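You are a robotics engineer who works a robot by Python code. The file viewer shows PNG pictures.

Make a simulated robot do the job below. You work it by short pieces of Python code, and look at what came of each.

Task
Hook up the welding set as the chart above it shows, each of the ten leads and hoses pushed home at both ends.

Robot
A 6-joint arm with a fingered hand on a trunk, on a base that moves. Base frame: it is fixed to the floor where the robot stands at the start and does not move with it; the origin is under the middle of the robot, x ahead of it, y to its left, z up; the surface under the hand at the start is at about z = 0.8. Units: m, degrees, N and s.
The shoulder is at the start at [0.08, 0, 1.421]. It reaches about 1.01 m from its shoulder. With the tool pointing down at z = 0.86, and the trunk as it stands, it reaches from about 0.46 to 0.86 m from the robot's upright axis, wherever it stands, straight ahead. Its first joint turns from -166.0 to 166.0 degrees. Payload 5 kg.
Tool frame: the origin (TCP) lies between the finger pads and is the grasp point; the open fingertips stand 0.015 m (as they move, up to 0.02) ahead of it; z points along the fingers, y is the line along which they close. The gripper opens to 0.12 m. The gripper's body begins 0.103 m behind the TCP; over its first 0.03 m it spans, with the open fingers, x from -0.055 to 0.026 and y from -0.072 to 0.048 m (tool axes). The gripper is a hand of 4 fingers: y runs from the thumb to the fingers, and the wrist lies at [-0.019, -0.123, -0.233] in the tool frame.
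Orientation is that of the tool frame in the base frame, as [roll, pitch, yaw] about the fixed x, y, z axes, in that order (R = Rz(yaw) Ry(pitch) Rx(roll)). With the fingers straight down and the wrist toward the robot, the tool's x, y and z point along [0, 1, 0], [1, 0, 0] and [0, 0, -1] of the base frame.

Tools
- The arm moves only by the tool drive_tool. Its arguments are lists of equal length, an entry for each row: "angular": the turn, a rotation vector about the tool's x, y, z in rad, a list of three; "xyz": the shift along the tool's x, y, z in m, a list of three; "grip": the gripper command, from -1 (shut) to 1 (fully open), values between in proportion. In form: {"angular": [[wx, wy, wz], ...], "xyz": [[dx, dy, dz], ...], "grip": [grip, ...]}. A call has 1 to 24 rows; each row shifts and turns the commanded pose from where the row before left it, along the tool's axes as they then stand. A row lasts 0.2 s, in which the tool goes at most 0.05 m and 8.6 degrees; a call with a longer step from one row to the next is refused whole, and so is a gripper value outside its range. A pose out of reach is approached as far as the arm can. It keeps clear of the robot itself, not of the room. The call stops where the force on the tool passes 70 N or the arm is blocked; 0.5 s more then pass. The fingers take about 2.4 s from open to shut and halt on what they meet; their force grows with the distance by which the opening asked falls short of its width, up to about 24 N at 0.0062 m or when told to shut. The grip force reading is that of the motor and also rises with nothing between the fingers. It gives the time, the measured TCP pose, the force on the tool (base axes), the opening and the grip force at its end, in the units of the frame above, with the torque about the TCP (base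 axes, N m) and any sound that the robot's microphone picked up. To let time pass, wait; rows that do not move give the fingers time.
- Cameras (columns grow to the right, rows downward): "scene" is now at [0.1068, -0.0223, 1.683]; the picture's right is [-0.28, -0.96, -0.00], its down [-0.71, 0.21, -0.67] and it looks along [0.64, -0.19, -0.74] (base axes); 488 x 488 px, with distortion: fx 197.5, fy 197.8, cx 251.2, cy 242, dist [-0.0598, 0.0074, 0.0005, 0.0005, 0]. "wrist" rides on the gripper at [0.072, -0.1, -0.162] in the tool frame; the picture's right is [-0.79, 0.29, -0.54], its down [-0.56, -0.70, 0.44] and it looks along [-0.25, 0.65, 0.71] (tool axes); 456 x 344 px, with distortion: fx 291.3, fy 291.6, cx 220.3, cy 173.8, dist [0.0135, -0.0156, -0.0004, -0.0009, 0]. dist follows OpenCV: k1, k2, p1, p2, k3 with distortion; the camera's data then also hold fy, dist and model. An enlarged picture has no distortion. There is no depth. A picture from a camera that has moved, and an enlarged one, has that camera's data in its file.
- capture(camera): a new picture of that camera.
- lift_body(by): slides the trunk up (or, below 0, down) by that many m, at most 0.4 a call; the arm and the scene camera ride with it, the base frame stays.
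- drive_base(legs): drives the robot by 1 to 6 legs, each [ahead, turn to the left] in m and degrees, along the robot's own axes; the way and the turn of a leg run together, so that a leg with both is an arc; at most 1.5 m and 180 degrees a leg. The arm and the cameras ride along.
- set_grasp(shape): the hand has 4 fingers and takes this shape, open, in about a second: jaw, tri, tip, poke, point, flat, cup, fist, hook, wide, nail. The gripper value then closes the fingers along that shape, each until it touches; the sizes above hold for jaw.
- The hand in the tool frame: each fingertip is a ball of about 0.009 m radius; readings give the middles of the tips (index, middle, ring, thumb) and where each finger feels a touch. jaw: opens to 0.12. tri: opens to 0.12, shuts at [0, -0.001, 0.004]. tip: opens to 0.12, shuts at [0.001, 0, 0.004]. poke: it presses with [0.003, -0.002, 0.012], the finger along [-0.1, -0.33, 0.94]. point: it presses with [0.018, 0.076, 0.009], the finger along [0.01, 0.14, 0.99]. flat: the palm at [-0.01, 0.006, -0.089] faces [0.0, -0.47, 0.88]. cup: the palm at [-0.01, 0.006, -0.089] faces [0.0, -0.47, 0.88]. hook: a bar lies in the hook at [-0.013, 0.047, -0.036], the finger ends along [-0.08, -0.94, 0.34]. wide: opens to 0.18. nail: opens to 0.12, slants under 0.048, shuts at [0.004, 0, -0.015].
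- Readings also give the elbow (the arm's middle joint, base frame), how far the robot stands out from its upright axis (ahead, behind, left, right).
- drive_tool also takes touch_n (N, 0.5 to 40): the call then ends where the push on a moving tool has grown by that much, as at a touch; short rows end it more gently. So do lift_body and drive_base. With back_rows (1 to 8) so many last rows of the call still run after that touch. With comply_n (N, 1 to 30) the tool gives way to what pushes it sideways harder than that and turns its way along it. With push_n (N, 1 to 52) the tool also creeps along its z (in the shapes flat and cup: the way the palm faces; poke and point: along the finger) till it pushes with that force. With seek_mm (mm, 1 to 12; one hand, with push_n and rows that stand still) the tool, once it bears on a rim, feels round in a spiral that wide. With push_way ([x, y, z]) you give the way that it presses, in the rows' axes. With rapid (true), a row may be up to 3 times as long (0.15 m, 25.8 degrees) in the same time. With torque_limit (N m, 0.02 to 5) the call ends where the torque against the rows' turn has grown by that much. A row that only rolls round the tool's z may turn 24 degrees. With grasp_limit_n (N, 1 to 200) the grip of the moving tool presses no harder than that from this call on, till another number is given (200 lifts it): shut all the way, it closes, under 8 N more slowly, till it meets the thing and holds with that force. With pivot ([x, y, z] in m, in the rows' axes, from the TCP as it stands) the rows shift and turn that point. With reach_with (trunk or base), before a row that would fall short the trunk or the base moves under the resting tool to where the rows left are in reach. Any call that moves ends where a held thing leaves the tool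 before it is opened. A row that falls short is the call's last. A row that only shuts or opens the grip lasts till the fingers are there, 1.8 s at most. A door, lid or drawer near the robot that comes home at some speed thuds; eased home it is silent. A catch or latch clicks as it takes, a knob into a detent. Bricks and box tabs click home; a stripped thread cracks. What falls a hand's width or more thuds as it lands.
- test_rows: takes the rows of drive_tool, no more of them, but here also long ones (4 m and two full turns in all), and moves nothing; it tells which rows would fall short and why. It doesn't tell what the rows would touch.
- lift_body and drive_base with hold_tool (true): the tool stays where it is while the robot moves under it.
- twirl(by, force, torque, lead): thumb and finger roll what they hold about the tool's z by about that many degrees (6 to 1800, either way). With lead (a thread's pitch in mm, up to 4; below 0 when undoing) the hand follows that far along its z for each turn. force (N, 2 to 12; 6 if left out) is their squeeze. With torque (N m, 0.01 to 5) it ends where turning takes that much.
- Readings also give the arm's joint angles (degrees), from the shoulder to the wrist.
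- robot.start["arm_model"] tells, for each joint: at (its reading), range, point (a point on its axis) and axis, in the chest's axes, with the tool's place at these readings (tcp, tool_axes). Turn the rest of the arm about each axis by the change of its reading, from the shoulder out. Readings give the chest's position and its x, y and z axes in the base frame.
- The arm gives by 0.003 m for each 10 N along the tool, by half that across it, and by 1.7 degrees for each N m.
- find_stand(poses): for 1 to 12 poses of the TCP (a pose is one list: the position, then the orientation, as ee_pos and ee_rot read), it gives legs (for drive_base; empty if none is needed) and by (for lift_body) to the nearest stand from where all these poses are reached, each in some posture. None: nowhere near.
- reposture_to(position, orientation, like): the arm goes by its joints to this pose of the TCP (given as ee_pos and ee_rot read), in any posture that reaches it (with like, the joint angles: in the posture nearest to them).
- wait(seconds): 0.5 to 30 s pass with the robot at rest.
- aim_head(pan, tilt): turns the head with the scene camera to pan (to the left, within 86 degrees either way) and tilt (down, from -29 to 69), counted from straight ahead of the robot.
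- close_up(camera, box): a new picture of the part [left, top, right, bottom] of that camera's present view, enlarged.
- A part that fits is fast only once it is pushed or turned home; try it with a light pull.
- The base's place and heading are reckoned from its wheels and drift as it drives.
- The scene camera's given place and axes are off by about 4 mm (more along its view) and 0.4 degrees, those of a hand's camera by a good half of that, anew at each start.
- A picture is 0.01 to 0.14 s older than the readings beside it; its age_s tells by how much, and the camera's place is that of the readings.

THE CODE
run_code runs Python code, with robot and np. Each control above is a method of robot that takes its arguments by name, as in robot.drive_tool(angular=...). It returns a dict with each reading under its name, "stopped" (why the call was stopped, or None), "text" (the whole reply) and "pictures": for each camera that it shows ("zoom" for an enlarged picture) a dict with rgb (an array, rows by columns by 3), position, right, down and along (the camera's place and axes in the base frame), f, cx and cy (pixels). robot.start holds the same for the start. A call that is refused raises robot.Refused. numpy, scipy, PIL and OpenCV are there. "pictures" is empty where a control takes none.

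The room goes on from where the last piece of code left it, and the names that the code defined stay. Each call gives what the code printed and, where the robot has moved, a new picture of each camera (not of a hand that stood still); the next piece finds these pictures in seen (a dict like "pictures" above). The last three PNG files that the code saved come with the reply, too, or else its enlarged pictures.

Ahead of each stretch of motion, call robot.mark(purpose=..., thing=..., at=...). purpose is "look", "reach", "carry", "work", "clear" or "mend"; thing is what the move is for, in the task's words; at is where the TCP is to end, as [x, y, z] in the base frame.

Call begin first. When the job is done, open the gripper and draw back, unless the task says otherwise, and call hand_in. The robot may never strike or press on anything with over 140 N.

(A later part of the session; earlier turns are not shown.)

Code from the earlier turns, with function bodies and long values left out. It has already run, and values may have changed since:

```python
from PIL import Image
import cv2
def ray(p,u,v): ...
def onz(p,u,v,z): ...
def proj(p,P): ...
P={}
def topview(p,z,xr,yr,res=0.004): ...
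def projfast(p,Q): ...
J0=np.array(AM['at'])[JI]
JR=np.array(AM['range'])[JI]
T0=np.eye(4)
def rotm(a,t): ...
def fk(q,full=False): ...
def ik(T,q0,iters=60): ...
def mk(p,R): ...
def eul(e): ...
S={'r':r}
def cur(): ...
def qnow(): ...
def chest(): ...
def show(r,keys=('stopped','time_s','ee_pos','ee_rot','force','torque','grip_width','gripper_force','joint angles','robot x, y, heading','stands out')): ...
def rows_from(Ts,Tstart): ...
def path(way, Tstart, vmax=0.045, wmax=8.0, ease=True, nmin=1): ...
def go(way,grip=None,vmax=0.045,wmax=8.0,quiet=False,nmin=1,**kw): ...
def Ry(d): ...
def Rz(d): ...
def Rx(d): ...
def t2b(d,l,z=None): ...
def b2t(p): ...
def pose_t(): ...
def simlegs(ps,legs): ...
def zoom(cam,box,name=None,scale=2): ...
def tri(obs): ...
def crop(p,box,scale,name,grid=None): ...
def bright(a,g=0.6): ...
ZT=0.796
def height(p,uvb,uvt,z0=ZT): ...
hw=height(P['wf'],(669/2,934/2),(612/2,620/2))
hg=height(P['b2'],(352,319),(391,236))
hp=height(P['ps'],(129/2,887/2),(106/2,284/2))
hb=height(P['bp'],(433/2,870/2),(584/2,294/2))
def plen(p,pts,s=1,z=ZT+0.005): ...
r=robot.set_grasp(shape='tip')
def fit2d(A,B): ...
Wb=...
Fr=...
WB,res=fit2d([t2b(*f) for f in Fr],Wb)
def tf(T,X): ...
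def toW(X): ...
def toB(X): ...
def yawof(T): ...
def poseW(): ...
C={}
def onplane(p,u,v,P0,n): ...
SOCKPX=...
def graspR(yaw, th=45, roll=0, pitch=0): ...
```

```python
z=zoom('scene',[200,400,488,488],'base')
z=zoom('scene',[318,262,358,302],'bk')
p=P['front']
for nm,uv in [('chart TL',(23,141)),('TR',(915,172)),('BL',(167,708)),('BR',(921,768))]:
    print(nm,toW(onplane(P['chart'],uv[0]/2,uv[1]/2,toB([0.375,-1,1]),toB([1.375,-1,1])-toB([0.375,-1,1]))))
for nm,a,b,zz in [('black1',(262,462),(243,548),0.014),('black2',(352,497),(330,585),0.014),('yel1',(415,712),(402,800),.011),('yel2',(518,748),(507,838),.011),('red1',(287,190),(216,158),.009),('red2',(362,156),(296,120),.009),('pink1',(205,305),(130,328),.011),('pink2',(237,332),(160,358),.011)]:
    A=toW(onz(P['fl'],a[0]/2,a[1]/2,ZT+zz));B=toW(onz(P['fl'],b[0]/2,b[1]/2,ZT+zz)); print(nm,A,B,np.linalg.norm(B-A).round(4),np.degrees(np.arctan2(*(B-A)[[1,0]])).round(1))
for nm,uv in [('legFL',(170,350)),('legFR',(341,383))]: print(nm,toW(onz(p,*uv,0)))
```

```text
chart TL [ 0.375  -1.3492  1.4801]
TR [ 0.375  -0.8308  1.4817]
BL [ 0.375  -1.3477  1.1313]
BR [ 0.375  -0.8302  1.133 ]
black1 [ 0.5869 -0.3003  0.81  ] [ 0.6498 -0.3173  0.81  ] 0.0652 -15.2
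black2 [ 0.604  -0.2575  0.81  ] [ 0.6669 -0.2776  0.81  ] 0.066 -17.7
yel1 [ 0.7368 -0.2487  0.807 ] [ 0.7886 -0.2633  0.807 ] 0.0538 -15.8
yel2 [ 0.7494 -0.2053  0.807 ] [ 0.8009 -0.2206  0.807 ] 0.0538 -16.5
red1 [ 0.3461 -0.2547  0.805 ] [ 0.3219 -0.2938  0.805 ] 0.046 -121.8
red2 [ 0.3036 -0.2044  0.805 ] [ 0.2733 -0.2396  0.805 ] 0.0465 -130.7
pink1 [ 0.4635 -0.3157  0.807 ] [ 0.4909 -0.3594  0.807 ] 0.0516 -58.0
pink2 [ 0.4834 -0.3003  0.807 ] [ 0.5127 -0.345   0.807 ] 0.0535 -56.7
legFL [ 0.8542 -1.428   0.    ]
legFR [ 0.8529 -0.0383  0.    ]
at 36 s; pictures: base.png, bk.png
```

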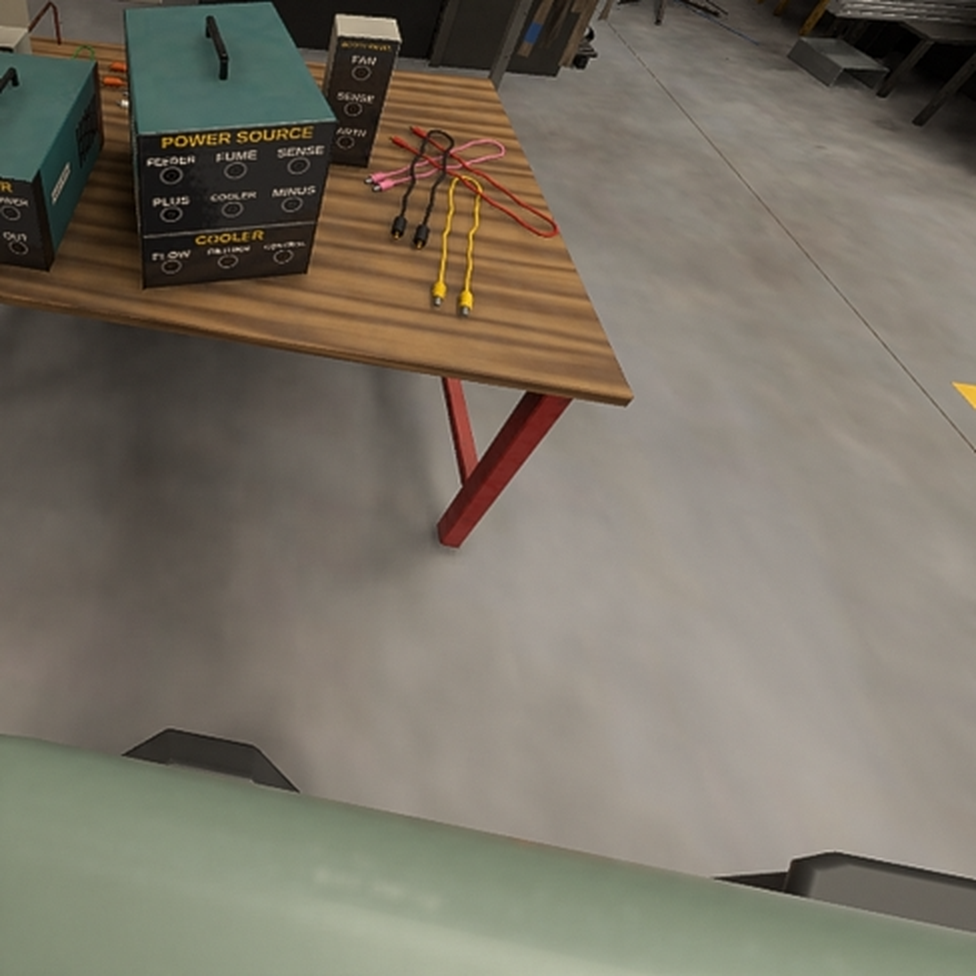

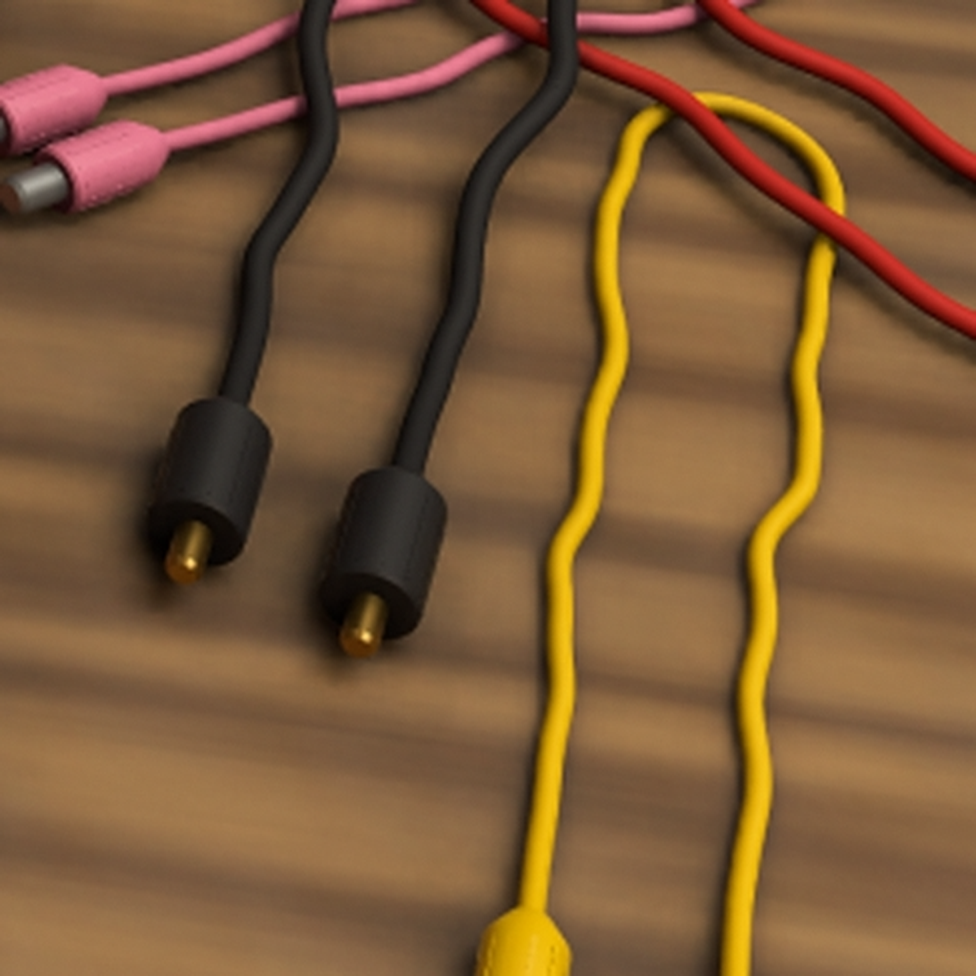

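```python
def boxc(d0,d1,l0,l1,z0,z1): return dict(c=np.array([(d0+d1)/2,(l0+l1)/2,(z0+z1)/2]),h=np.array([d1-d0,l1-l0,z1-z0])/2,yaw=0.)
def boxf(fc,yaw,dep,w,z0,z1,back=0):
    n=Rz(yaw)[:,0]; c=np.r_[fc[:2],0]-n*(back+dep/2); c[2]=(z0+z1)/2; return dict(c=c,h=np.array([dep/2,w/2,(z1-z0)/2]),yaw=yaw)
PAN={'ps':dict(o=np.array([0.7987,-0.6309,ZT]),yaw=16.5),'wf':dict(o=np.array([0.8358,-1.0934,ZT]),yaw=0.2),'bp':dict(o=np.array([0.4329,-0.4087,ZT]),yaw=0.0),'gp':dict(o=np.array([0.438,-1.2115,ZT]),yaw=0.0)}
LOC={'ps':{k:(x,z) for k,x,z in [('FEEDER',-.1007,.2753),('FUME',0,.2753),('SENSE',.1007,.2753),('PLUS',-.1007,.1895),('COOLER',0,.1895),('MINUS',.1007,.1895),('FLOW',-.1007,.0583),('RETURN',0,.0583),('CONTROL',.1007,.0583)]},
     'wf':{k:(x,z) for k,x,z in [('GAS',-.0852,.148),('CONTROL',0,.148),('POWER',.0852,.148),('REMOTE',-.0852,.0576),('IN',0,.0576),('OUT',.0852,.0576)]},
     'bp':{k:(0,z) for k,z in [('FAN',.2489),('SENSE',.158),('EARTH',.0671)]},
     'gp':{'UP':(0,.15),'LOW':(0,.06)}}
def sock(u,k):
    x,z=LOC[u][k]; return PAN[u]['o']+Rz(PAN[u]['yaw'])@np.array([0,x,z])
def obstacles():
    O={'table':boxc(0,0.9,-1.49,0,0.755,ZT),
    'ps':boxf(PAN['ps']['o'],PAN['ps']['yaw'],0.39,0.30,ZT,1.155),'psh':boxf(PAN['ps']['o'],PAN['ps']['yaw'],0.17,0.02,ZT,1.205,0.11),
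    'wf':boxf(PAN['wf']['o'],PAN['wf']['yaw'],0.378,0.27,ZT,1.023),'wfh':boxf(PAN['wf']['o'],PAN['wf']['yaw'],0.17,0.02,ZT,1.072,0.105),
    'gp':boxc(0.35,0.44,-1.27,-1.152,ZT,1.026),'bp':boxc(0.345,0.433,-0.468,-0.35,ZT,1.126),
    'chart':boxc(0.36,0.385,-1.35,-0.83,1.13,1.485),'post':boxc(0.34,0.37,-1.36,-1.33,ZT,1.47),
    'spipe':boxc(0.03,0.345,-0.42,-0.398,ZT,0.86),'cpipe':boxc(0.03,0.35,-1.22,-1.2,ZT,0.975),
    'pillar':boxc(-1.0,-0.14,-2.3,-1.60,0,3),'legFR':boxc(0.8,0.86,-0.1,-0.035,0,0.76),'legFL':boxc(0.8,0.86,-1.455,-1.39,0,0.76)}
    for k,(X,yaw) in PLUGGED.items():
        O['plug '+k]=boxf(X+Rz(yaw)[:,0]*0.055,yaw,0.055,0.022,X[2]-0.011,X[2]+0.011)
    return O
PLUGGED={}
def sdf(O,X):
    out=[]
    for b in O.values():
        q=np.abs((X-b['c'])@Rz(b['yaw']))-b['h']
        out.append(np.linalg.norm(np.maximum(q,0),axis=1)+np.minimum(q.max(1),0))
    return np.array(out)
HS=np.array([[0.003,0.043,-0.02,0.011],[0.006,0.055,-0.045,0.012],[0.012,0.035,-0.085,0.017],[0.002,-0.039,-0.03,0.012],[0.005,-0.047,-0.07,0.018],[0.005,-0.04,-0.11,0.024],
 [-0.014,0.03,-0.04,0.012],[-0.036,0.028,-0.05,0.012],[-0.015,0.01,-0.1,0.04],[-0.04,0.02,-0.09,0.02],[-0.015,-0.03,-0.125,0.042],[-0.019,-0.08,-0.177,0.047],[0.072,-0.1,-0.162,0.022],[0.03,-0.09,-0.17,0.015]])
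HN=['idx','idxPIP','idxMCP','thIP','thMCP','thbase','mid','ring','palm','palm2','palm3','flange','cam','stalk']
def body_spheres(q,Tc):
    T,pts,axs=fk(q,True); X=[tf(T,HS[:,:3])]; R=[HS[:,3]]
    t=np.linspace(0,1,6)[:,None]
    X+= [pts[4][None],pts[3]+(pts[4]-pts[3])*t,pts[2][None],pts[2][None]*0.5+pts[3][None]*0.5,pts[1]+(pts[2]-pts[1])*t]
    R+= [[0.07],[0.05]*6,[0.075],[0.06],[0.06]*6]
    return tf(Tc,np.vstack(X)),np.concatenate(R)
BN=HN+['wrist']+['fore']*6+['elbow','fore0']+['upper']*6
def clear(q,Tc,O):
    X,R=body_spheres(q,Tc); D=sdf(O,X)-R; i,j=np.unravel_index(D.argmin(),D.shape); return D[i,j],list(O)[i],BN[j],D
def chestW(ps,zc): return mk([ps[0],ps[1],zc],Rz(ps[2]))
# closed-form IK (spherical wrist), elbow-down branch
WT=np.array([-0.019,-0.123,-0.233])
_T,_p,_a=fk(np.zeros(6),True); WT=np.linalg.inv(_T)[:3]@np.r_[_p[4],1]; R0z=_T[:3,:3]
L1v=(_p[2]-_p[1])[[0,2]]; L2v=(_p[4]-_p[2])[[0,2]]; L1=np.linalg.norm(L1v); L2=np.linalg.norm(L2v); A1=np.arctan2(L1v[0],-L1v[1]); A2=np.arctan2(L2v[0],-L2v[1])
def ikc(T,flip=False):
    w=T[:3,:3]@WT+T[:3,3]-[0.08,0,0]; q1=-np.arctan2(w[1],w[0]); rr=np.hypot(w[0],w[1]); D=np.hypot(rr,w[2])
    c=(D*D-L1*L1-L2*L2)/(2*L1*L2)
    if abs(c)>1: return None
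    g=np.arccos(c); al=np.arctan2(rr,-w[2])-np.arctan2(L2*np.sin(g),L1+L2*np.cos(g))
    q2=al-A1; q3=g+A1-A2
    R3=rotm([0,0,-1],q1)@rotm([0,-1,0],q2+q3); M=R3.T@T[:3,:3]@R0z.T
    b=np.arccos(np.clip(M[2,2],-1,1)); a=np.arctan2(M[1,2],M[0,2]); cc=np.arctan2(M[2,1],-M[2,0])
    if flip: a,b,cc=a+np.pi,-b,cc+np.pi
    q=np.degrees([q1,q2,q3,-a,-b,-cc]); q=(q+180)%360-180
    return q
def jm(q): return -99 if q is None else np.min(np.minimum(q-JR[:,0],JR[:,1]-q)-[0,0,12,0,0,0])
print(ikc(T0),J0, WT)
def best_at(ps,zc,pos,yaw,rolls,O,th=45):
    Ci=np.linalg.inv(chestW(ps,zc)); best=(-9,None,None,None)
    for ro in rolls:
        q=ikc(Ci@mk(pos,graspR(yaw,th,ro)))
        m=jm(q)
        if m<3: continue
        c=clear(q,chestW(ps,zc),O); D=c[3]
        ca=D[:,len(HN):].min(); ch=D[:,:len(HN)].min()
        sc=min(m/20,1)+min(ca/0.05,1)+(min(ch/0.01,1) if len(rolls)>1 else 1)-abs(ro)/200
        if sc>best[0]: best=(sc,ro,q,(round(m),round(ca,3),round(ch,3),c[1],c[2]))
    return best
O=obstacles()
def nrm(u): return Rz(PAN[u]['yaw'])[:,0]
tasks=[([0.607,-0.306,0.81],-15,[0]),(sock('bp','EARTH')+0.02*nrm('bp'),180,range(-90,91,15)),(sock('ps','MINUS')+0.02*nrm('ps'),196.5,range(-120,121,15))]
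res=[]
for d in np.arange(0.5,1.5,0.1):
  for l in np.arange(-0.4,0.5,0.1):
    if sdf({'t':O['table']},np.array([[d,l,0.78]]))[0,0]<0.30: continue
    for zc in (1.25,1.35,1.45):
        ps=(d,l,np.degrees(np.arctan2(-0.35-l,0.6-d)))
        b=[best_at(ps,zc,*t,O) for t in tasks]
        res.append((min(x[0] for x in b),round(d,2),round(l,2),zc,[(round(x[0],2),x[1],x[3]) for x in b]))
res.sort(key=lambda x:-x[0])
for x in res[:8]: print(x)
```

```text
[ 36.5536  29.1413  89.0872  21.0085 -87.2324 -31.6959] [ 36.56  29.16  89.03  21.01 -87.2  -31.71] [-0.0194 -0.1229 -0.233 ]
(2.625, np.float64(0.7), np.float64(0.4), 1.25, [(3.0, 0, (40, np.float64(0.053), np.float64(0.012), 'table', 'ring')), (2.62, 75, (25, np.float64(0.088), np.float64(0.011), 'table', 'idxPIP')), (2.62, 75, (20, np.float64(0.139), np.float64(0.021), 'ps', 'idx'))])
(2.625, np.float64(0.8), np.float64(0.4), 1.35, [(3.0, 0, (48, np.float64(0.095), np.float64(0.012), 'table', 'ring')), (2.62, 75, (28, np.float64(0.136), np.float64(0.011), 'table', 'idxPIP')), (2.62, 75, (21, np.float64(0.139), np.float64(0.021), 'ps', 'idx'))])
(np.float64(2.575775141509136), np.float64(0.8), np.float64(0.4), 1.25, [(3.0, 0, (38, np.float64(0.061), np.float64(0.012), 'table', 'ring')), (np.float64(2.58), 75, (19, np.float64(0.101), np.float64(0.011), 'table', 'idxPIP')), (2.62, 75, (26, np.float64(0.139), np.float64(0.021), 'ps', 'idx'))])
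(2.55, np.float64(0.7), np.float64(0.4), 1.35, [(3.0, 0, (52, np.float64(0.095), np.float64(0.012), 'table', 'ring')), (2.7, 60, (26, np.float64(0.107), np.float64(0.021), 'bp', 'idx')), (2.55, 90, (23, np.float64(0.153), np.float64(0.021), 'ps', 'idx'))])
(2.475, np.float64(0.6), np.float64(0.4), 1.25, [(np.float64(2.98), 0, (39, np.float64(0.049), np.float64(0.012), 'table', 'ring')), (np.float64(2.71), 45, (19, np.float64(0.06), np.float64(0.021), 'bp', 'idx')), (2.48, 105, (29, np.float64(0.166), np.float64(0.021), 'ps', 'idx'))])
(np.float64(2.429352455221435), np.float64(0.9), np.float64(0.4), 1.35, [(3.0, 0, (26, np.float64(0.095), np.float64(0.012), 'table', 'ring')), (np.float64(2.43), 75, (16, np.float64(0.136), np.float64(0.011), 'table', 'idxPIP')), (2.62, 75, (26, np.float64(0.139), np.float64(0.021), 'ps', 'idx'))])
(np.float64(2.34938179049862), np.float64(0.9), np.float64(0.4), 1.25, [(3.0, 0, (37, np.float64(0.084), np.float64(0.012), 'table', 'ring')), (np.float64(2.35), 75, (14, np.float64(0.13), np.float64(0.011), 'table', 'idxPIP')), (2.55, 90, (25, np.float64(0.141), np.float64(0.021), 'ps', 'idx'))])
(np.float64(2.2801378192415327), np.float64(1.0), np.float64(0.4), 1.25, [(np.float64(2.78), 0, (16, np.float64(0.095), np.float64(0.012), 'table', 'ring')), (np.float64(2.28), 75, (13, np.float64(0.136), np.float64(0.011), 'table', 'idxPIP')), (2.48, 105, (26, np.float64(0.115), np.float64(0.021), 'ps', 'idx'))])
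at 36 s; pictures: none, as the robot has not moved
```

```python
from scipy.optimize import minimize
def legpts(ps,legs,n=10):
    x,y,h=ps; out=[]
    for a,t in legs:
        s=np.linspace(0,1,n+1)[1:]; hr=np.radians(h); tr=np.radians(t)*s
        ch=a*s*np.sinc(tr/2/np.pi)
        out.append(np.stack([x+ch*np.cos(hr+tr/2),y+ch*np.sin(hr+tr/2),h+t*s],1)); x,y,h=out[-1][-1]
    return np.vstack(out)
FLOOR={'table':boxc(0,0.9,-1.49,0,-1,1),'pillar':boxc(-1.0,-0.14,-2.3,-1.60,-1,3),'rack':boxc(-1.6,-0.95,0.40,1.6,-1,3),'cab':boxc(-2.5,-1.38,-1.5,1.0,-1,3)}
def plan_legs(ps,goal,n=2,margin=0.40,tries=30,hand=None,seed=0,revcost=1.15):
    rng=np.random.default_rng(seed); best=None
    O=obstacles()
    if hand is not None: HX,HR=hand
    d0=sdf(FLOOR,np.array([[ps[0],ps[1],0],[goal[0],goal[1],0]])).min(); mg=min(margin,d0-0.004)
    def unpack(x): return [(x[2*i],x[2*i+1]*100) for i in range(n)]
    def eq(x):
        e=legpts(ps,unpack(x),1)[-1]; return [e[0]-goal[0],e[1]-goal[1],np.radians((e[2]-goal[2]+180)%360-180)]
    def ineq(x):
        Pn=legpts(ps,unpack(x)); c=sdf(FLOOR,np.c_[Pn[:,:2],np.zeros(len(Pn))]).min(0)-mg
        if hand is None: return c
        cs,sn=np.cos(np.radians(Pn[:,2]))[:,None],np.sin(np.radians(Pn[:,2]))[:,None]
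        X=np.stack([Pn[:,:1]+cs*HX[:,0]-sn*HX[:,1],Pn[:,1:2]+sn*HX[:,0]+cs*HX[:,1],np.broadcast_to(HX[:,2],(len(Pn),len(HX)))],2)
        return np.r_[c,(sdf(O,X.reshape(-1,3)).min(0).reshape(len(Pn),-1)-HR).min(1)-0.04]
    def cost(x): return sum(np.sqrt(a*a+(0.4*np.radians(t))**2+1e-4)*(1+(revcost-1)*(1-np.tanh(a*10))/2) for a,t in unpack(x))
    for k in range(tries):
        x0=rng.uniform(-1,1,2*n)
        try: r=minimize(cost,x0,constraints=[dict(type='eq',fun=eq),dict(type='ineq',fun=ineq)],bounds=[(-1.5,1.5),(-1.75,1.75)]*n,method='SLSQP',options=dict(maxiter=80))
        except Exception: continue
        if np.abs(eq(r.x)).max()<2e-3 and ineq(r.x).min()>-2e-3 and (best is None or r.fun<best[0]): best=(r.fun,[[round(a,3),round(t,1)] for a,t in unpack(r.x)])
    return best
def hand_now():
    X,R=body_spheres(qnow(),mk([0,0,S['r']['chest position'][2]],np.eye(3))); i=[0,3,8,11,12,14,17,21]; X=np.vstack([X[i],tf(mk([0,0,S['r']['chest position'][2]],np.eye(3))@fk(qnow()),np.zeros((1,3)))]); return X,np.r_[R[i]+0.01,0.04]
for n in (2,3):
  for goal in ((0.8,0.40,-100),(0.8,0.40,-70),(0.8,0.40,-125)):
    print(n,goal,plan_legs(poseW(),goal,n,hand=hand_now(),tries=12))
```

```text
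2 (0.8, 0.4, -100) None
2 (0.8, 0.4, -70) None
2 (0.8, 0.4, -125) None
3 (0.8, 0.4, -100) None
3 (0.8, 0.4, -70) None
3 (0.8, 0.4, -125) None
at 36 s; pictures: none, as the robot has not moved
```

```python
print(plan_legs(poseW(),(0.8,0.4,-100),2,tries=12))
h=hand_now(); print(h)
print(poseW(), sdf(FLOOR,np.array([[1.58,-0.56,0],[0.8,0.4,0]])))
import scipy; print(scipy.__version__)
print(legpts(poseW(),[[-0.5,10],[-0.5,-20]],2))
```

```text
None
(array([[ 0.4634, -0.1315,  1.0016],
       [ 0.3826, -0.1179,  1.0119],
       [ 0.428 , -0.1432,  1.0818],
       [ 0.339 , -0.131 ,  1.1591],
       [ 0.3354, -0.0379,  1.1438],
       [ 0.2969, -0.1236,  1.2152],
       [ 0.2081, -0.073 ,  1.1215],
       [ 0.0565,  0.0134,  1.0141],
       [ 0.4205, -0.1269,  0.9818]]), array([0.021, 0.022, 0.05 , 0.057, 0.032, 0.08 , 0.06 , 0.085, 0.04 ]))
[  1.5835  -0.5658 -87.4642] [[0.68   0.4   ]
 [2.01   2.2099]
 [2.706  1.75  ]
 [2.96   2.18  ]]
1.16.1
[[  1.5616  -0.3168 -82.4642]
 [  1.518   -0.0707 -77.4642]
 [  1.4853   0.1768 -87.4642]
 [  1.496    0.4263 -97.4642]]
at 36 s; pictures: none, as the robot has not moved
```

```python
def arc_to(ps,xy):
    dx,dy=Rz(-ps[2])[:2,:2]@(np.array(xy)-ps[:2]); c=np.hypot(dx,dy); al=np.arctan2(dy,dx); sg=1
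    if abs(al)>np.pi/2: al=(al+2*np.pi)%(2*np.pi)-np.pi; sg=-1
    return [sg*c/np.sinc(al/np.pi),np.degrees(2*al)]
def legs_clear(ps,legs,hand=None):
    Pn=legpts(ps,legs,12); c=sdf(FLOOR,np.c_[Pn[:,:2],np.zeros(len(Pn))]).min()
    if hand is None: return c,1
    HX,HR=hand; cs,sn=np.cos(np.radians(Pn[:,2]))[:,None],np.sin(np.radians(Pn[:,2]))[:,None]
    X=np.stack([Pn[:,:1]+cs*HX[:,0]-sn*HX[:,1],Pn[:,1:2]+sn*HX[:,0]+cs*HX[:,1],np.broadcast_to(HX[:,2],(len(Pn),len(HX)))],2)
    return c,(sdf(obstacles(),X.reshape(-1,3)).min(0).reshape(len(Pn),-1)-HR).min()
def plan_legs(ps,goal,margin=0.40,hand=None,N=60000,three=True,seed=0,hm=0.04,htol=0):
    rng=np.random.default_rng(seed); ps=np.array(ps,float); goal=np.array(goal,float)
    mg=min(margin,sdf(FLOOR,np.array([[ps[0],ps[1],0],[goal[0],goal[1],0]])).min()-0.004)
    cands=[]
    def lc(L): return sum(np.hypot(a,0.4*np.radians(t))*(1.1 if a<0 else 1)+0.12 for a,t in L)
    a1=arc_to(ps,goal[:2])
    if abs((ps[2]+a1[1]-goal[2]+180)%360-180)<=htol: cands.append([a1])
    def two(ps_,pre,k):
        for _ in range(k):
            l1=[rng.uniform(-1.2,1.2)*rng.choice([0,0.4,1,1]),rng.uniform(-130,130)*rng.choice([0.3,1])]
            e=legpts(ps_,[l1],1)[-1]; l2=arc_to(e,goal[:2]); er=(e[2]+l2[1]-goal[2]+180)%360-180
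            if abs(er)<=max(htol,1.5) and abs(l2[0])<=1.5: cands.append(pre+[l1,l2])
            elif three and abs(er)<100 and abs(l2[0])<=1.5: cands.append(pre+[l1,l2,[0,-er+np.sign(er)*htol]])
    two(ps,[],N//4)
    cands.sort(key=lc)
    for L in cands[:6000]:
        if legs_clear(ps,L)[0]<mg: continue
        if hand is not None and legs_clear(ps,L,hand)[1]<hm: continue
        return [[round(float(a),3),round(float(t),1)] for a,t in L],round(lc(L),2),legpts(ps,L,1)[-1]
for goal in ((0.8,0.40,-100),(0.8,0.40,-70),(0.8,0.40,-130),(0.8,0.40,-160)):
    print(goal,plan_legs(poseW(),goal,hand=hand_now(),htol=8))
```

```text
(0.8, 0.4, -100) ([[-0.353, 127.4], [1.439, 163.2], [0.0, 48.8]], np.float64(3.59), array([  0.8,   0.4, 252. ]))
(0.8, 0.4, -70) ([[-0.656, 25.0], [-0.743, 67.5], [0.0, -67.0]], np.float64(2.54), array([  0.8,   0.4, -62. ]))
(0.8, 0.4, -130) ([[-0.353, 127.4], [1.439, 163.2], [0.0, 18.8]], np.float64(3.38), array([  0.8,   0.4, 222. ]))
(0.8, 0.4, -160) ([[-0.353, 127.4], [1.439, 163.2]], np.float64(3.13), array([  0.8   ,   0.4   , 203.1932]))
at 36 s; pictures: none, as the robot has not moved
```

```python
def drive(legs,**kw):
    r=robot.drive_base(legs=legs,**kw); S['r']=r; show(r,('stopped','time_s','ee_pos','force','robot x, y, heading')); print('  W',poseW()); return r
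def aim(Xw,dt=0):
    x,y,h=poseW(); zc=S['r']['chest position'][2]; v=np.array(Xw)-[x,y,zc+0.27]
    pan=(np.degrees(np.arctan2(v[1],v[0]))-h+180)%360-180; tilt=np.degrees(np.arctan2(-v[2],np.hypot(v[0],v[1])-0.1))+dt
    r=robot.aim_head(pan=float(np.clip(pan,-85,85)),tilt=float(np.clip(tilt,-28,68))); S['r']=r; return r
legs=[[-0.656,25.0],[-0.743,67.5],[0.0,-80.0]]
print(legpts(poseW(),legs,1),legs_clear(poseW(),legs,hand_now()))
robot.mark(purpose='reach',thing='black lead',at=toB([0.8,-0.04,0.98]).tolist())
drive(legs)
r=aim([0.65,-0.45,0.9])
```

```text
[[  1.4147   0.0628 -62.4642]
 [  0.8001   0.3995   5.0358]
 [  0.8001   0.3995 -74.9642]] (np.float64(0.3976285659848157), np.float64(0.14577155290412566))
stopped: None | time_s: 48.2 | ee_pos: [1.4236, 0.357, 0.9809] | force: [-0.4, 0.0, 0.0] | robot x, y, heading: [1.581, 0.767, -93.8]
  W [  0.8298   0.3768 -72.4642]
at 50 s; pictures: scene, wrist
```

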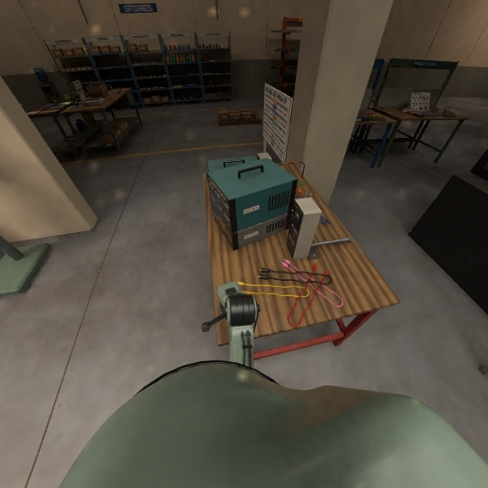

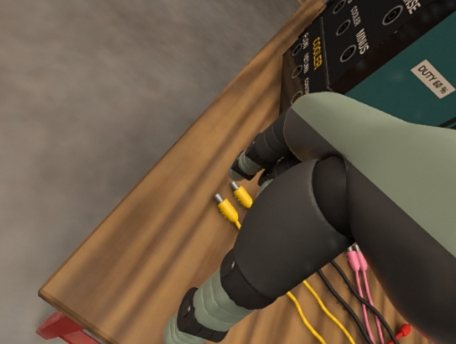

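```python
from scipy.ndimage import map_coordinates, gaussian_filter
def camW(p,WB=None):
    WB=S['WB'] if WB is None else WB; q=dict(p); q['position']=tf(WB,p['position'])
    for k in ('right','down','along'): q[k]=WB[:3,:3]@np.array(p[k])
    return q
def model_edges(camp,names=('ps','wf','gp','bp','table')):
    O=obstacles(); Oo={k:O[k] for k in ('ps','wf','gp','bp','chart')}; PT=[];DR=[]
    for nm in names:
        b=O[nm]; R=Rz(b['yaw']); cl=(camp-b['c'])@R
        for ax in range(3):
            o=[i for i in range(3) if i!=ax]
            for s1 in (-1,1):
                for s2 in (-1,1):
                    if not (cl[o[0]]*s1>b['h'][o[0]] or cl[o[1]]*s2>b['h'][o[1]]): continue
                    if nm=='table' and (ax==2 or s2<0): continue
                    n=int(2*b['h'][ax]/(0.03 if nm=='table' else 0.012)); X=np.zeros((n,3)); X[:,ax]=np.linspace(-1,1,n+2)[1:-1]*b['h'][ax]; X[:,o[0]]=s1*b['h'][o[0]]; X[:,o[1]]=s2*b['h'][o[1]]
                    PT.append(X@R.T+b['c']); DR.append(np.tile(R[:,ax],(n,1)))
    PT=np.vstack(PT);DR=np.vstack(DR); ok=np.ones(len(PT),bool)
    for t in np.linspace(0.01,0.7,50): ok&=sdf(Oo,PT+(camp-PT)*t).min(0)>-0.001
    return PT[ok],DR[ok]
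def register(p,rng_=0.06,ry=4,names=('ps','wf','gp','bp','table'),save='reg',apply=True):
    pw=camW(p); PT,DR=model_edges(pw['position'],names)
    img=(p['rgb']/255.)**0.6; c0=pw['position']*[1,1,0]
    def mv(x): return mk(c0+[x[0],x[1],0],Rz(x[2]))@mk(-c0,np.eye(3))
    def grads(sig): return [np.stack([gaussian_filter(img[...,c],sig,order=o)*sig for c in range(3)]) for o in ((0,1),(1,0))]
    def score(x,G):
        Ti=np.linalg.inv(mv(x)); X=tf(Ti,PT); uv=projfast(pw,X); d=projfast(pw,X+0.005*DR@Ti[:3,:3].T)-uv; d/=np.linalg.norm(d,axis=1)[:,None]+1e-9
        s=0
        for c in range(3):
            gx=map_coordinates(G[0][c],uv[:,::-1].T,order=1); gy=map_coordinates(G[1][c],uv[:,::-1].T,order=1); s=s+(gx*d[:,1]-gy*d[:,0])**2
        return -np.tanh(np.sqrt(s)/0.06).mean()
    G=grads(p['f']*0.008); rs=np.random.default_rng(0)
    X0=np.c_[rs.uniform(-rng_,rng_,(1500,2)),rs.uniform(-ry,ry,1500)]; X0[0]=0
    sc=np.array([score(x,G) for x in X0]); G2=grads(max(0.8,p['f']*0.0025)); out=[]
    for x in X0[np.argsort(sc)[:6]]:
        for g,st in ((G,0.006),(G2,0.003)):
            r=minimize(score,x,args=(g,),method='Nelder-Mead',options=dict(initial_simplex=np.vstack([x,x+np.diag([st,st,st*60])]),xatol=2e-4,fatol=1e-4)); x=r.x
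        out.append((r.fun,x))
    f,x=min(out,key=lambda t:t[0]); WBn=mv(x)@S['WB']
    print('register',x,'score',round(-f,3))
    if apply: S['WB']=WBn
    if save:
        pw2=camW(p,WBn); a=np.array(Image.fromarray(bright(p['rgb'],0.8)).resize((p['rgb'].shape[1]*2,p['rgb'].shape[0]*2),Image.BICUBIC))
        for u,v in projfast(pw2,PT): cv2.circle(a,(int(round(u*2+.5)),int(round(v*2+.5))),1,(255,0,255),-1)
        Image.fromarray(a).save(save+'.png')
    return x
def zoomW(Xw,half,name=None,cam='scene',scale=2):
    p=robot.capture(camera=cam)['pictures'][cam]; u,v=projfast(camW(p),Xw)[0]; H,W_=p['rgb'].shape[:2]
    hv=half*H/W_; u=np.clip(u,half,W_-half); v=np.clip(v,hv,H-hv)
    return zoom(cam,[round(u-half),round(v-hv),round(u+half),round(v+hv)],name,scale)
z=zoomW([0.55,-0.45,0.9],100); P['s1']=z
register(z); print(poseW())
z=zoomW([0.6,-0.28,0.81],40,'bk')
```

```text
register [-0.013   0.0157  0.7092] score 0.634
[  0.8154   0.3927 -71.755 ]
at 50 s; pictures: reg.png, bk.png
```

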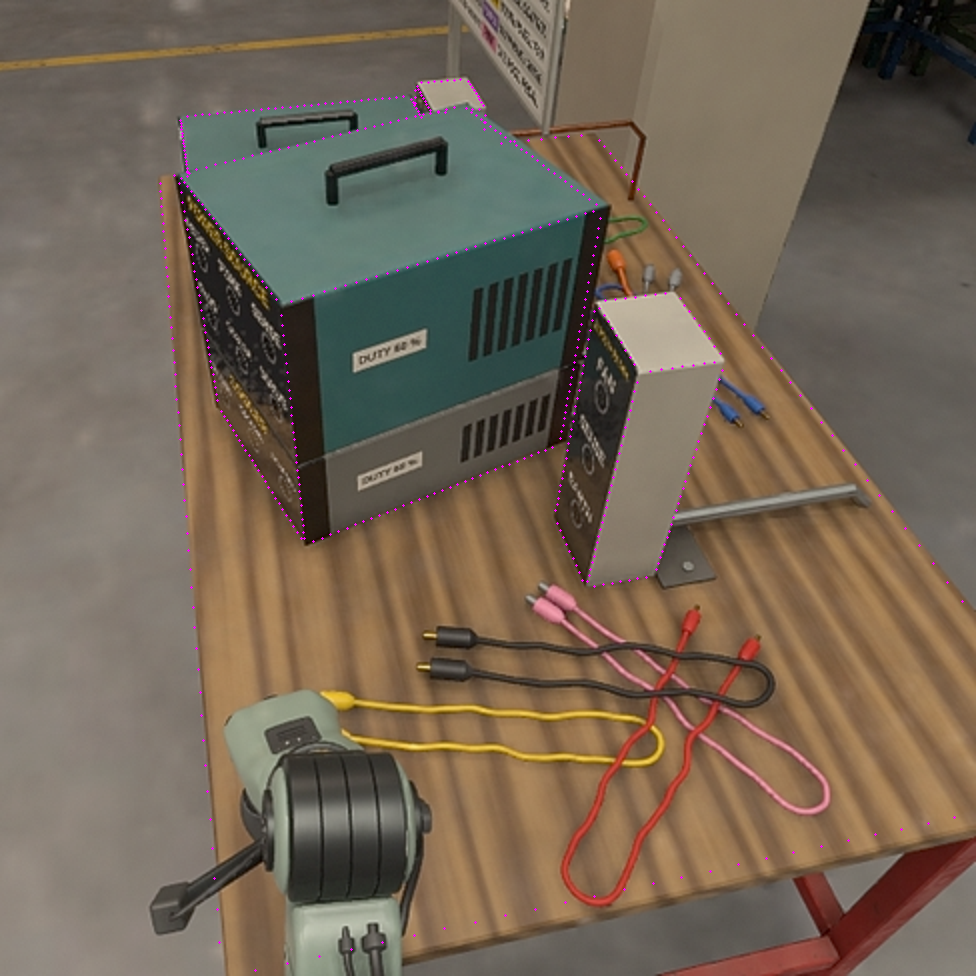

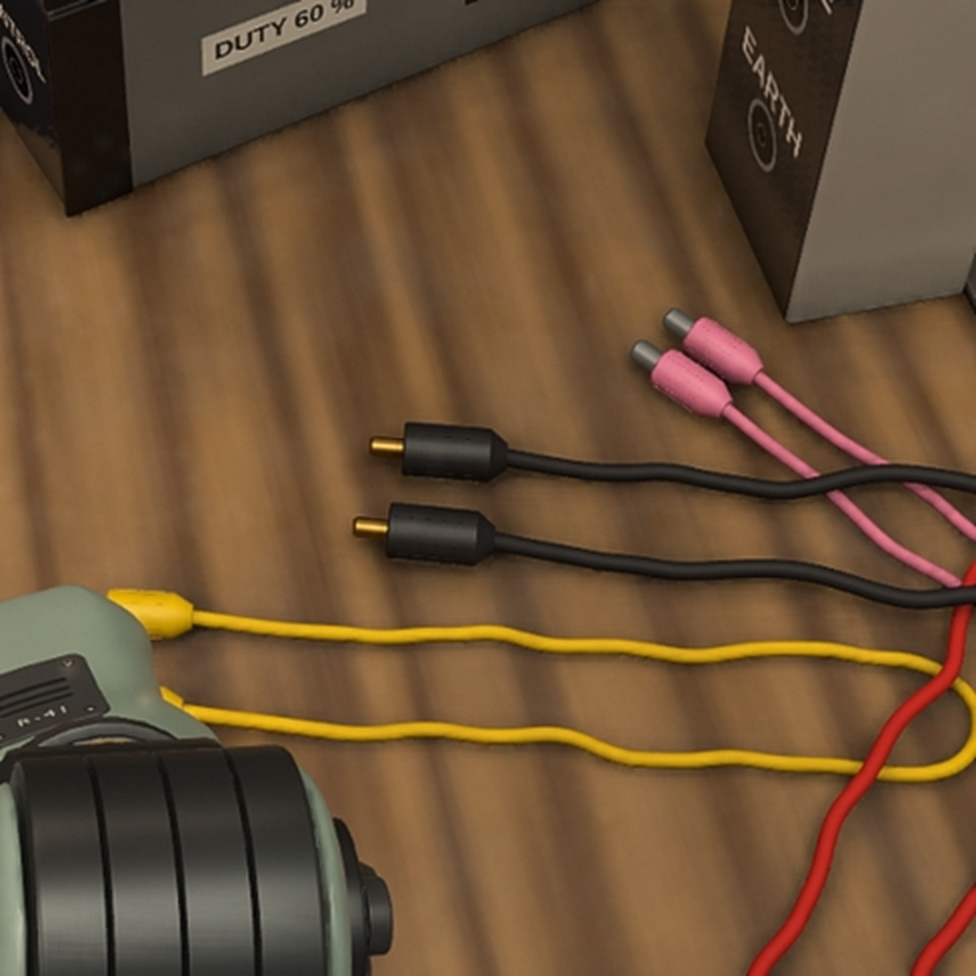

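```python
def axisW(p,uvs,z,s=2):
    pw=camW(p); return [onz(pw,(u-.5*(s-1))/s,(v-.5*(s-1))/s,z) for u,v in uvs]
for nm,uvs,dpx in [('b1',[(369,446),(404,448),(490,454),(508,456)],52),('b2',[(352,526),(388,530),(477,537),(496,539)],54),('pink',[(634,350),(660,368),(713,401),(727,410)],44)]:
    X=axisW(P['bk'],uvs,ZT+0.014); dist=np.linalg.norm(X[1]-camW(P['bk'])['position'])
    print(nm,np.array(X),[np.linalg.norm(X[i]-X[i+1]).round(4) for i in range(3)],'dia',dpx/2/P['bk']['f']*(X[1]-camW(P['bk'])['position'])@camW(P['bk'])['along'],'yaw',np.degrees(np.arctan2(*(X[0]-X[3])[[1,0]])))
def curW(): return S['WB']@cur()
def BT(Tw): return np.linalg.inv(S['WB'])@Tw
def check(wayW,zc=None,start=None,skip=(),verbose=True,ps=None):
    O={k:v for k,v in obstacles().items() if k not in skip}
    Tc=S['WB']@chest() if ps is None else chestW(ps,zc)
    if zc is not None: Tc=Tc.copy(); Tc[2,3]=zc
    Ts=path(wayW,curW() if start is None else start,0.02,5); mj=99; mc=(9,); qp=None; jump=0; qs=[]
    for T in Ts:
        q=ikc(np.linalg.inv(Tc)@T); m=jm(q)
        if q is None: print('unreachable at',T[:3,3]); return None
        if m<mj: mj=m; qm=q
        if qp is not None: jump=max(jump,np.abs(q-qp).max())
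        qp=q; c=clear(q,Tc,O); qs.append(q)
        if c[0]<mc[0]: mc=c[:3]
    if verbose: print('joint margin %.0f'%mj,qm.round(0),'clear %.3f'%mc[0],mc[1:],'max step %.0f'%jump,'end q',q.round(0))
    return mj,mc[0],jump
def goW(way,**kw):
    if isinstance(way,np.ndarray): way=[way]
    r=go([BT(T) for T in way],**kw); return r
def gval(w): return float(np.clip(w/0.1157*2-1,-1,1))
X=axisW(P['bk'],[(369,446),(404,448),(490,454),(508,456)],ZT+0.014)
a=(X[0]-X[3]); a/=np.linalg.norm(a); yaw=np.degrees(np.arctan2(a[1],a[0]))
G=mk(X[1]-a*0.024,graspR(yaw))
Tpre=G.copy(); Tpre[2,3]+=0.055
for zc in (1.42,1.33): check([Tpre,G],zc=zc)
Tc=S['WB']@chest()
for zc in (1.42,1.36,1.33,1.28):
    print(zc,best_at(poseW(),zc,sock('bp','EARTH')+0.024*nrm('bp'),180,range(30,91,5),obstacles()),best_at(poseW(),zc,sock('ps','MINUS')+0.024*nrm('ps'),196.5,range(30,121,5),obstacles()))
```

```text
b1 [[ 0.6443 -0.3118  0.81  ]
 [ 0.6293 -0.3076  0.81  ]
 [ 0.5927 -0.2967  0.81  ]
 [ 0.5852 -0.2941  0.81  ]] [np.float64(0.0156), np.float64(0.0382), np.float64(0.008)] dia 0.023111079274868485 yaw -16.74393120100683
b2 [[ 0.661  -0.2725  0.81  ]
 [ 0.6462 -0.2673  0.81  ]
 [ 0.6095 -0.2561  0.81  ]
 [ 0.6018 -0.2534  0.81  ]] [np.float64(0.0156), np.float64(0.0384), np.float64(0.0082)] dia 0.02333390136514796 yaw -17.838997395913356
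pink [[ 0.5127 -0.3392  0.81  ]
 [ 0.5042 -0.3268  0.81  ]
 [ 0.4865 -0.3042  0.81  ]
 [ 0.4819 -0.2982  0.81  ]] [np.float64(0.015), np.float64(0.0287), np.float64(0.0076)] dia 0.020115656947609035 yaw -53.12676298176605
joint margin -6 [ 32.  -9. 141.  13. -97. -15.] clear 0.012 ('table', 'ring') max step 8 end q [ 58.  37.  33.  61. -59. -36.]
joint margin -14 [  32.    4.  149.   15. -117.  -10.] clear 0.012 ('table', 'ring') max step 6 end q [ 58.  30.  60.  53. -71. -17.]
1.42 (np.float64(1.1279540674178676), 85, array([  37.5453,   47.636 ,   17.9801,  -49.1578,  -28.7991, -119.7785]), (4, np.float64(0.133), np.float64(0.004), 'table', 'idxPIP')) (2.6, 80, array([  10.8143,   50.9021,   35.4011,  -36.6136,  -54.662 , -134.3962]), (21, np.float64(0.147), np.float64(0.025), 'ps', 'idx'))
1.36 (2.65, 70, array([  36.3987,   47.5476,   34.8168,  -32.3494,  -54.4722, -147.3133]), (21, np.float64(0.135), np.float64(0.016), 'table', 'idxPIP')) (2.65, 70, array([  10.4615,   57.0347,   36.3919,  -33.0751,  -68.8653, -145.0668]), (22, np.float64(0.139), np.float64(0.025), 'ps', 'idx'))
1.33 (np.float64(2.6522179788259974), 65, array([  36.0019,   49.6306,   37.1917,  -31.1587,  -62.5975, -152.4556]), (20, np.float64(0.121), np.float64(0.021), 'table', 'idxPIP')) (2.65, 70, array([  10.4615,   56.953 ,   41.587 ,  -32.1269,  -73.174 , -147.9795]), (24, np.float64(0.139), np.float64(0.025), 'ps', 'idx'))
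1.28 (np.float64(2.496702270172622), 75, array([  36.7914,   42.3905,   56.7023,  -27.0727,  -64.7088, -154.566 ]), (17, np.float64(0.137), np.float64(0.011), 'table', 'idxPIP')) (2.65, 70, array([  10.4615,   58.2188,   47.3852,  -31.2135,  -79.1883, -151.7972]), (20, np.float64(0.139), np.float64(0.025), 'ps', 'idx'))
at 50 s; pictures: none, as the robot has not moved
```

```python
PL={'power':dict(r=0.0118,body=0.038,cone=0.008,pin=0.0155,pr=0.0045),'ctrl':dict(r=0.010,body=0.029,cone=0.008,pin=0.015,pr=0.0055),'hose':dict(r=0.008,body=0.028,cone=0.007,pin=0.014,pr=0.003)}
X=axisW(P['bk'],[(369,446),(404,448),(490,454),(508,456)],ZT+0.0118)
a=(X[0]-X[3]); a/=np.linalg.norm(a); yaw=np.degrees(np.arctan2(a[1],a[0]))
G=mk(X[1]-a*0.024,graspR(yaw)); Tpre=G.copy(); Tpre[2,3]+=0.05
def lift(by,**kw):
    r=robot.lift_body(by=by,**kw); S['r']=r; show(r,('stopped','time_s','ee_pos','chest position')); return r
robot.mark(purpose='reach',thing='black lead, first plug',at=toB(G[:3,3]).tolist())
lift(-0.05)
check([Tpre])
r=goW(Tpre,grip=gval(0.038)); print(r['fingertips'])
z=zoom('wrist',[70,100,330,296],'w1')
z=zoomW(G[:3,3],50,'s1')
```

```text
stopped: None | time_s: 51.0 | ee_pos: [1.4234, 0.3548, 0.9321] | chest position: [1.5795, 0.767, 1.3743]
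joint margin -5 [ 32.  -8. 140.  13. -96. -15.] clear 0.060 ('table', 'ring') max step 7 end q [ 58.  31.  60.  53. -71. -16.]
stopped: None | time_s: 53.4 | ee_pos: [1.1244, 0.1992, 0.8582] | ee_rot: [-180.0, -45.0, -38.9] | force: [0.3, 0.4, -0.1] | torque: [0.02, 0.03, -0.04] | grip_width: 0.0383 | gripper_force: 0.0 | joint angles: [57.4, 31.0, 0.0, 59.5, 52.9, -70.4, -16.3] | robot x, y, heading: [1.581, 0.7671, -93.8] | stands out: [0.64, 0.296, 0.338, 0.545]
  err mm [-1.5189 -2.4485  0.4   ] deg 0.11
[[0.0004, 0.0277, 0.0048], [-0.0098, -0.0035, -0.0551], [-0.0328, -0.0082, -0.0653], [0.0001, -0.0301, 0.004]]
at 53 s; pictures: scene, wrist, w1.png, s1.png
```

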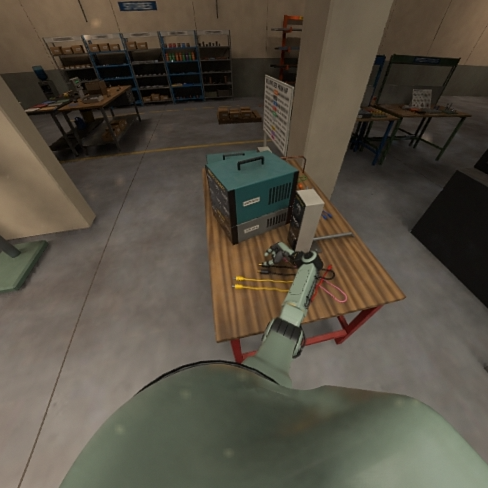

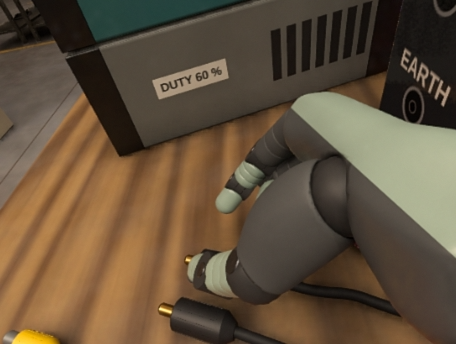

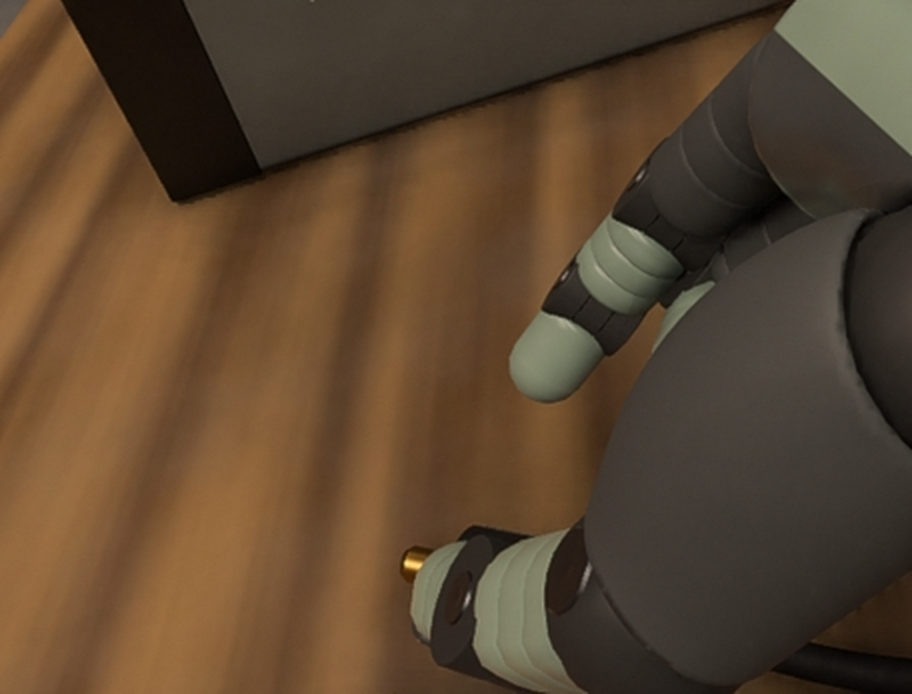

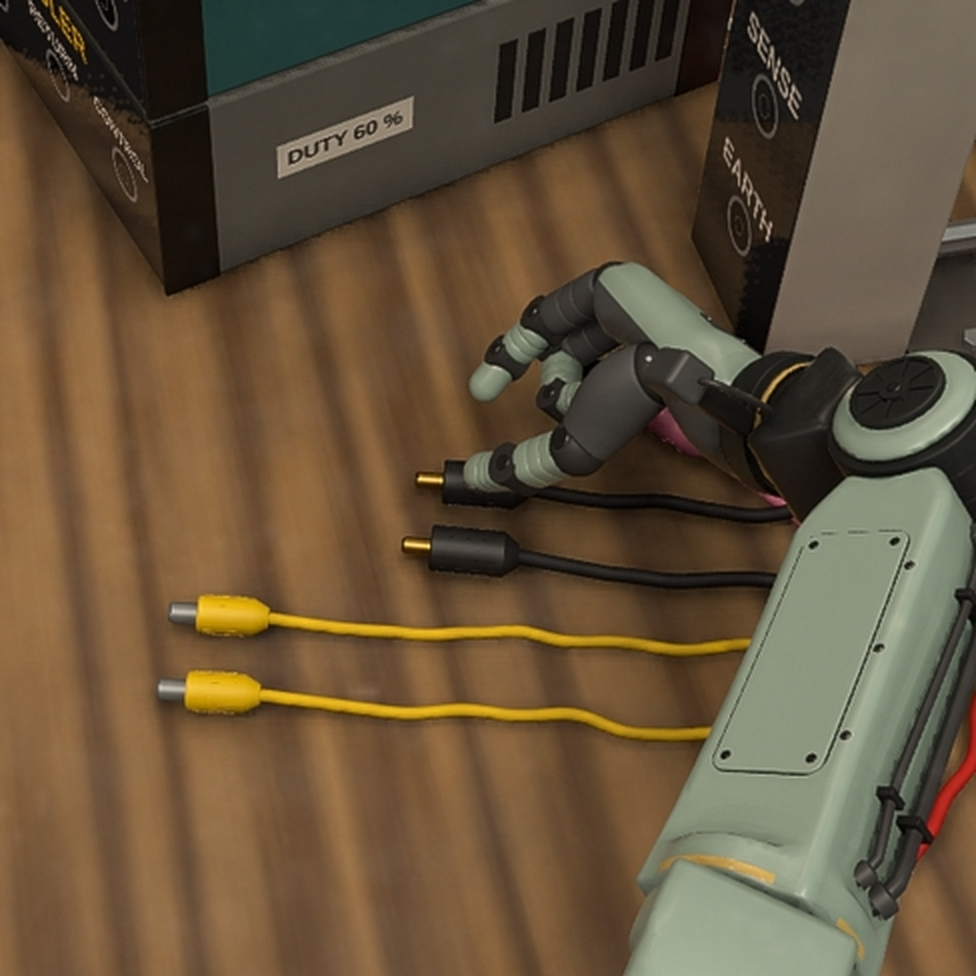

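```python
def px(u,v,s=2): return ((u-.5*(s-1))/s,(v-.5*(s-1))/s)
tips=tf(cur(),np.array(S['r']['fingertips']))
print('index in wrist zoom',projfast(P['w1'],tips[0])*2+.5,'thumb',projfast(P['w1'],tips[3])*2+.5)
print('index in scene zoom',projfast(P['s1'],tips[0])*2+.5,'thumb',projfast(P['s1'],tips[3])*2+.5)
print('ball radius px wrist',0.009*P['w1']['f']*2/((tips[0]-P['w1']['position'])@P['w1']['along']))
pw=seen['wrist']; P['w0']=pw
Tcam=np.linalg.inv(cur())
print(tf(Tcam,pw['position']),[Tcam[:3,:3]@pw[k] for k in ('right','down','along')])
zz=zoom('wrist',[130,230,280,344],'w2')
for nm,obs in dict(b1tip=[(P['w1'],*px(402,564)),(P['s1'],*px(416,479))],idx=[(P['w1'],*px(548,363)),(P['s1'],*px(486,385))],pscorner=[(P['w1'],*px(172,203)),(P['s1'],*px(167,295))],earth=[(pw,413.5,104),(P['s1'],*px(740,226))]).items():
    X,e=tri(obs); print(nm,toW(X),e)
print('index W',toW(tips[0]))
for nm,pp,uv in [('b1 wrist',P['w1'],px(402,564)),('b1 scene',P['s1'],px(416,479))]: print(nm,toW(onz(pp,*uv,ZT+0.0118)))
```

```text
index in wrist zoom [[543.5858 374.3164]] thumb [[456.5045 624.0939]]
index in scene zoom [[487.7262 384.6149]] thumb [[485.0631 471.2776]]
ball radius px wrist 41.80992229972068
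[ 0.0723 -0.1003 -0.1616] [array([-0.7881,  0.2906, -0.5426]), array([-0.5618, -0.6999,  0.4409]), array([-0.2517,  0.6523,  0.7149])]
b1tip [ 0.643  -0.3166  0.8069] [[1.0, 3.5], [-0.6, -1.5]]
idx [ 0.6004 -0.3371  0.8514] [[-0.0, 3.0], [-0.0, -1.2]]
pscorner [ 0.7546 -0.4883  0.7939] [[-0.2, 1.0], [0.1, -0.7]]
earth [ 0.438  -0.4044  0.8712] [[2.4, 0.8], [-1.5, -0.7]]
index W [ 0.6008 -0.3326  0.8551]
b1 wrist [ 0.6434 -0.318   0.8078]
b1 scene [ 0.6431 -0.3139  0.8078]
at 53 s; pictures: w2.png
```

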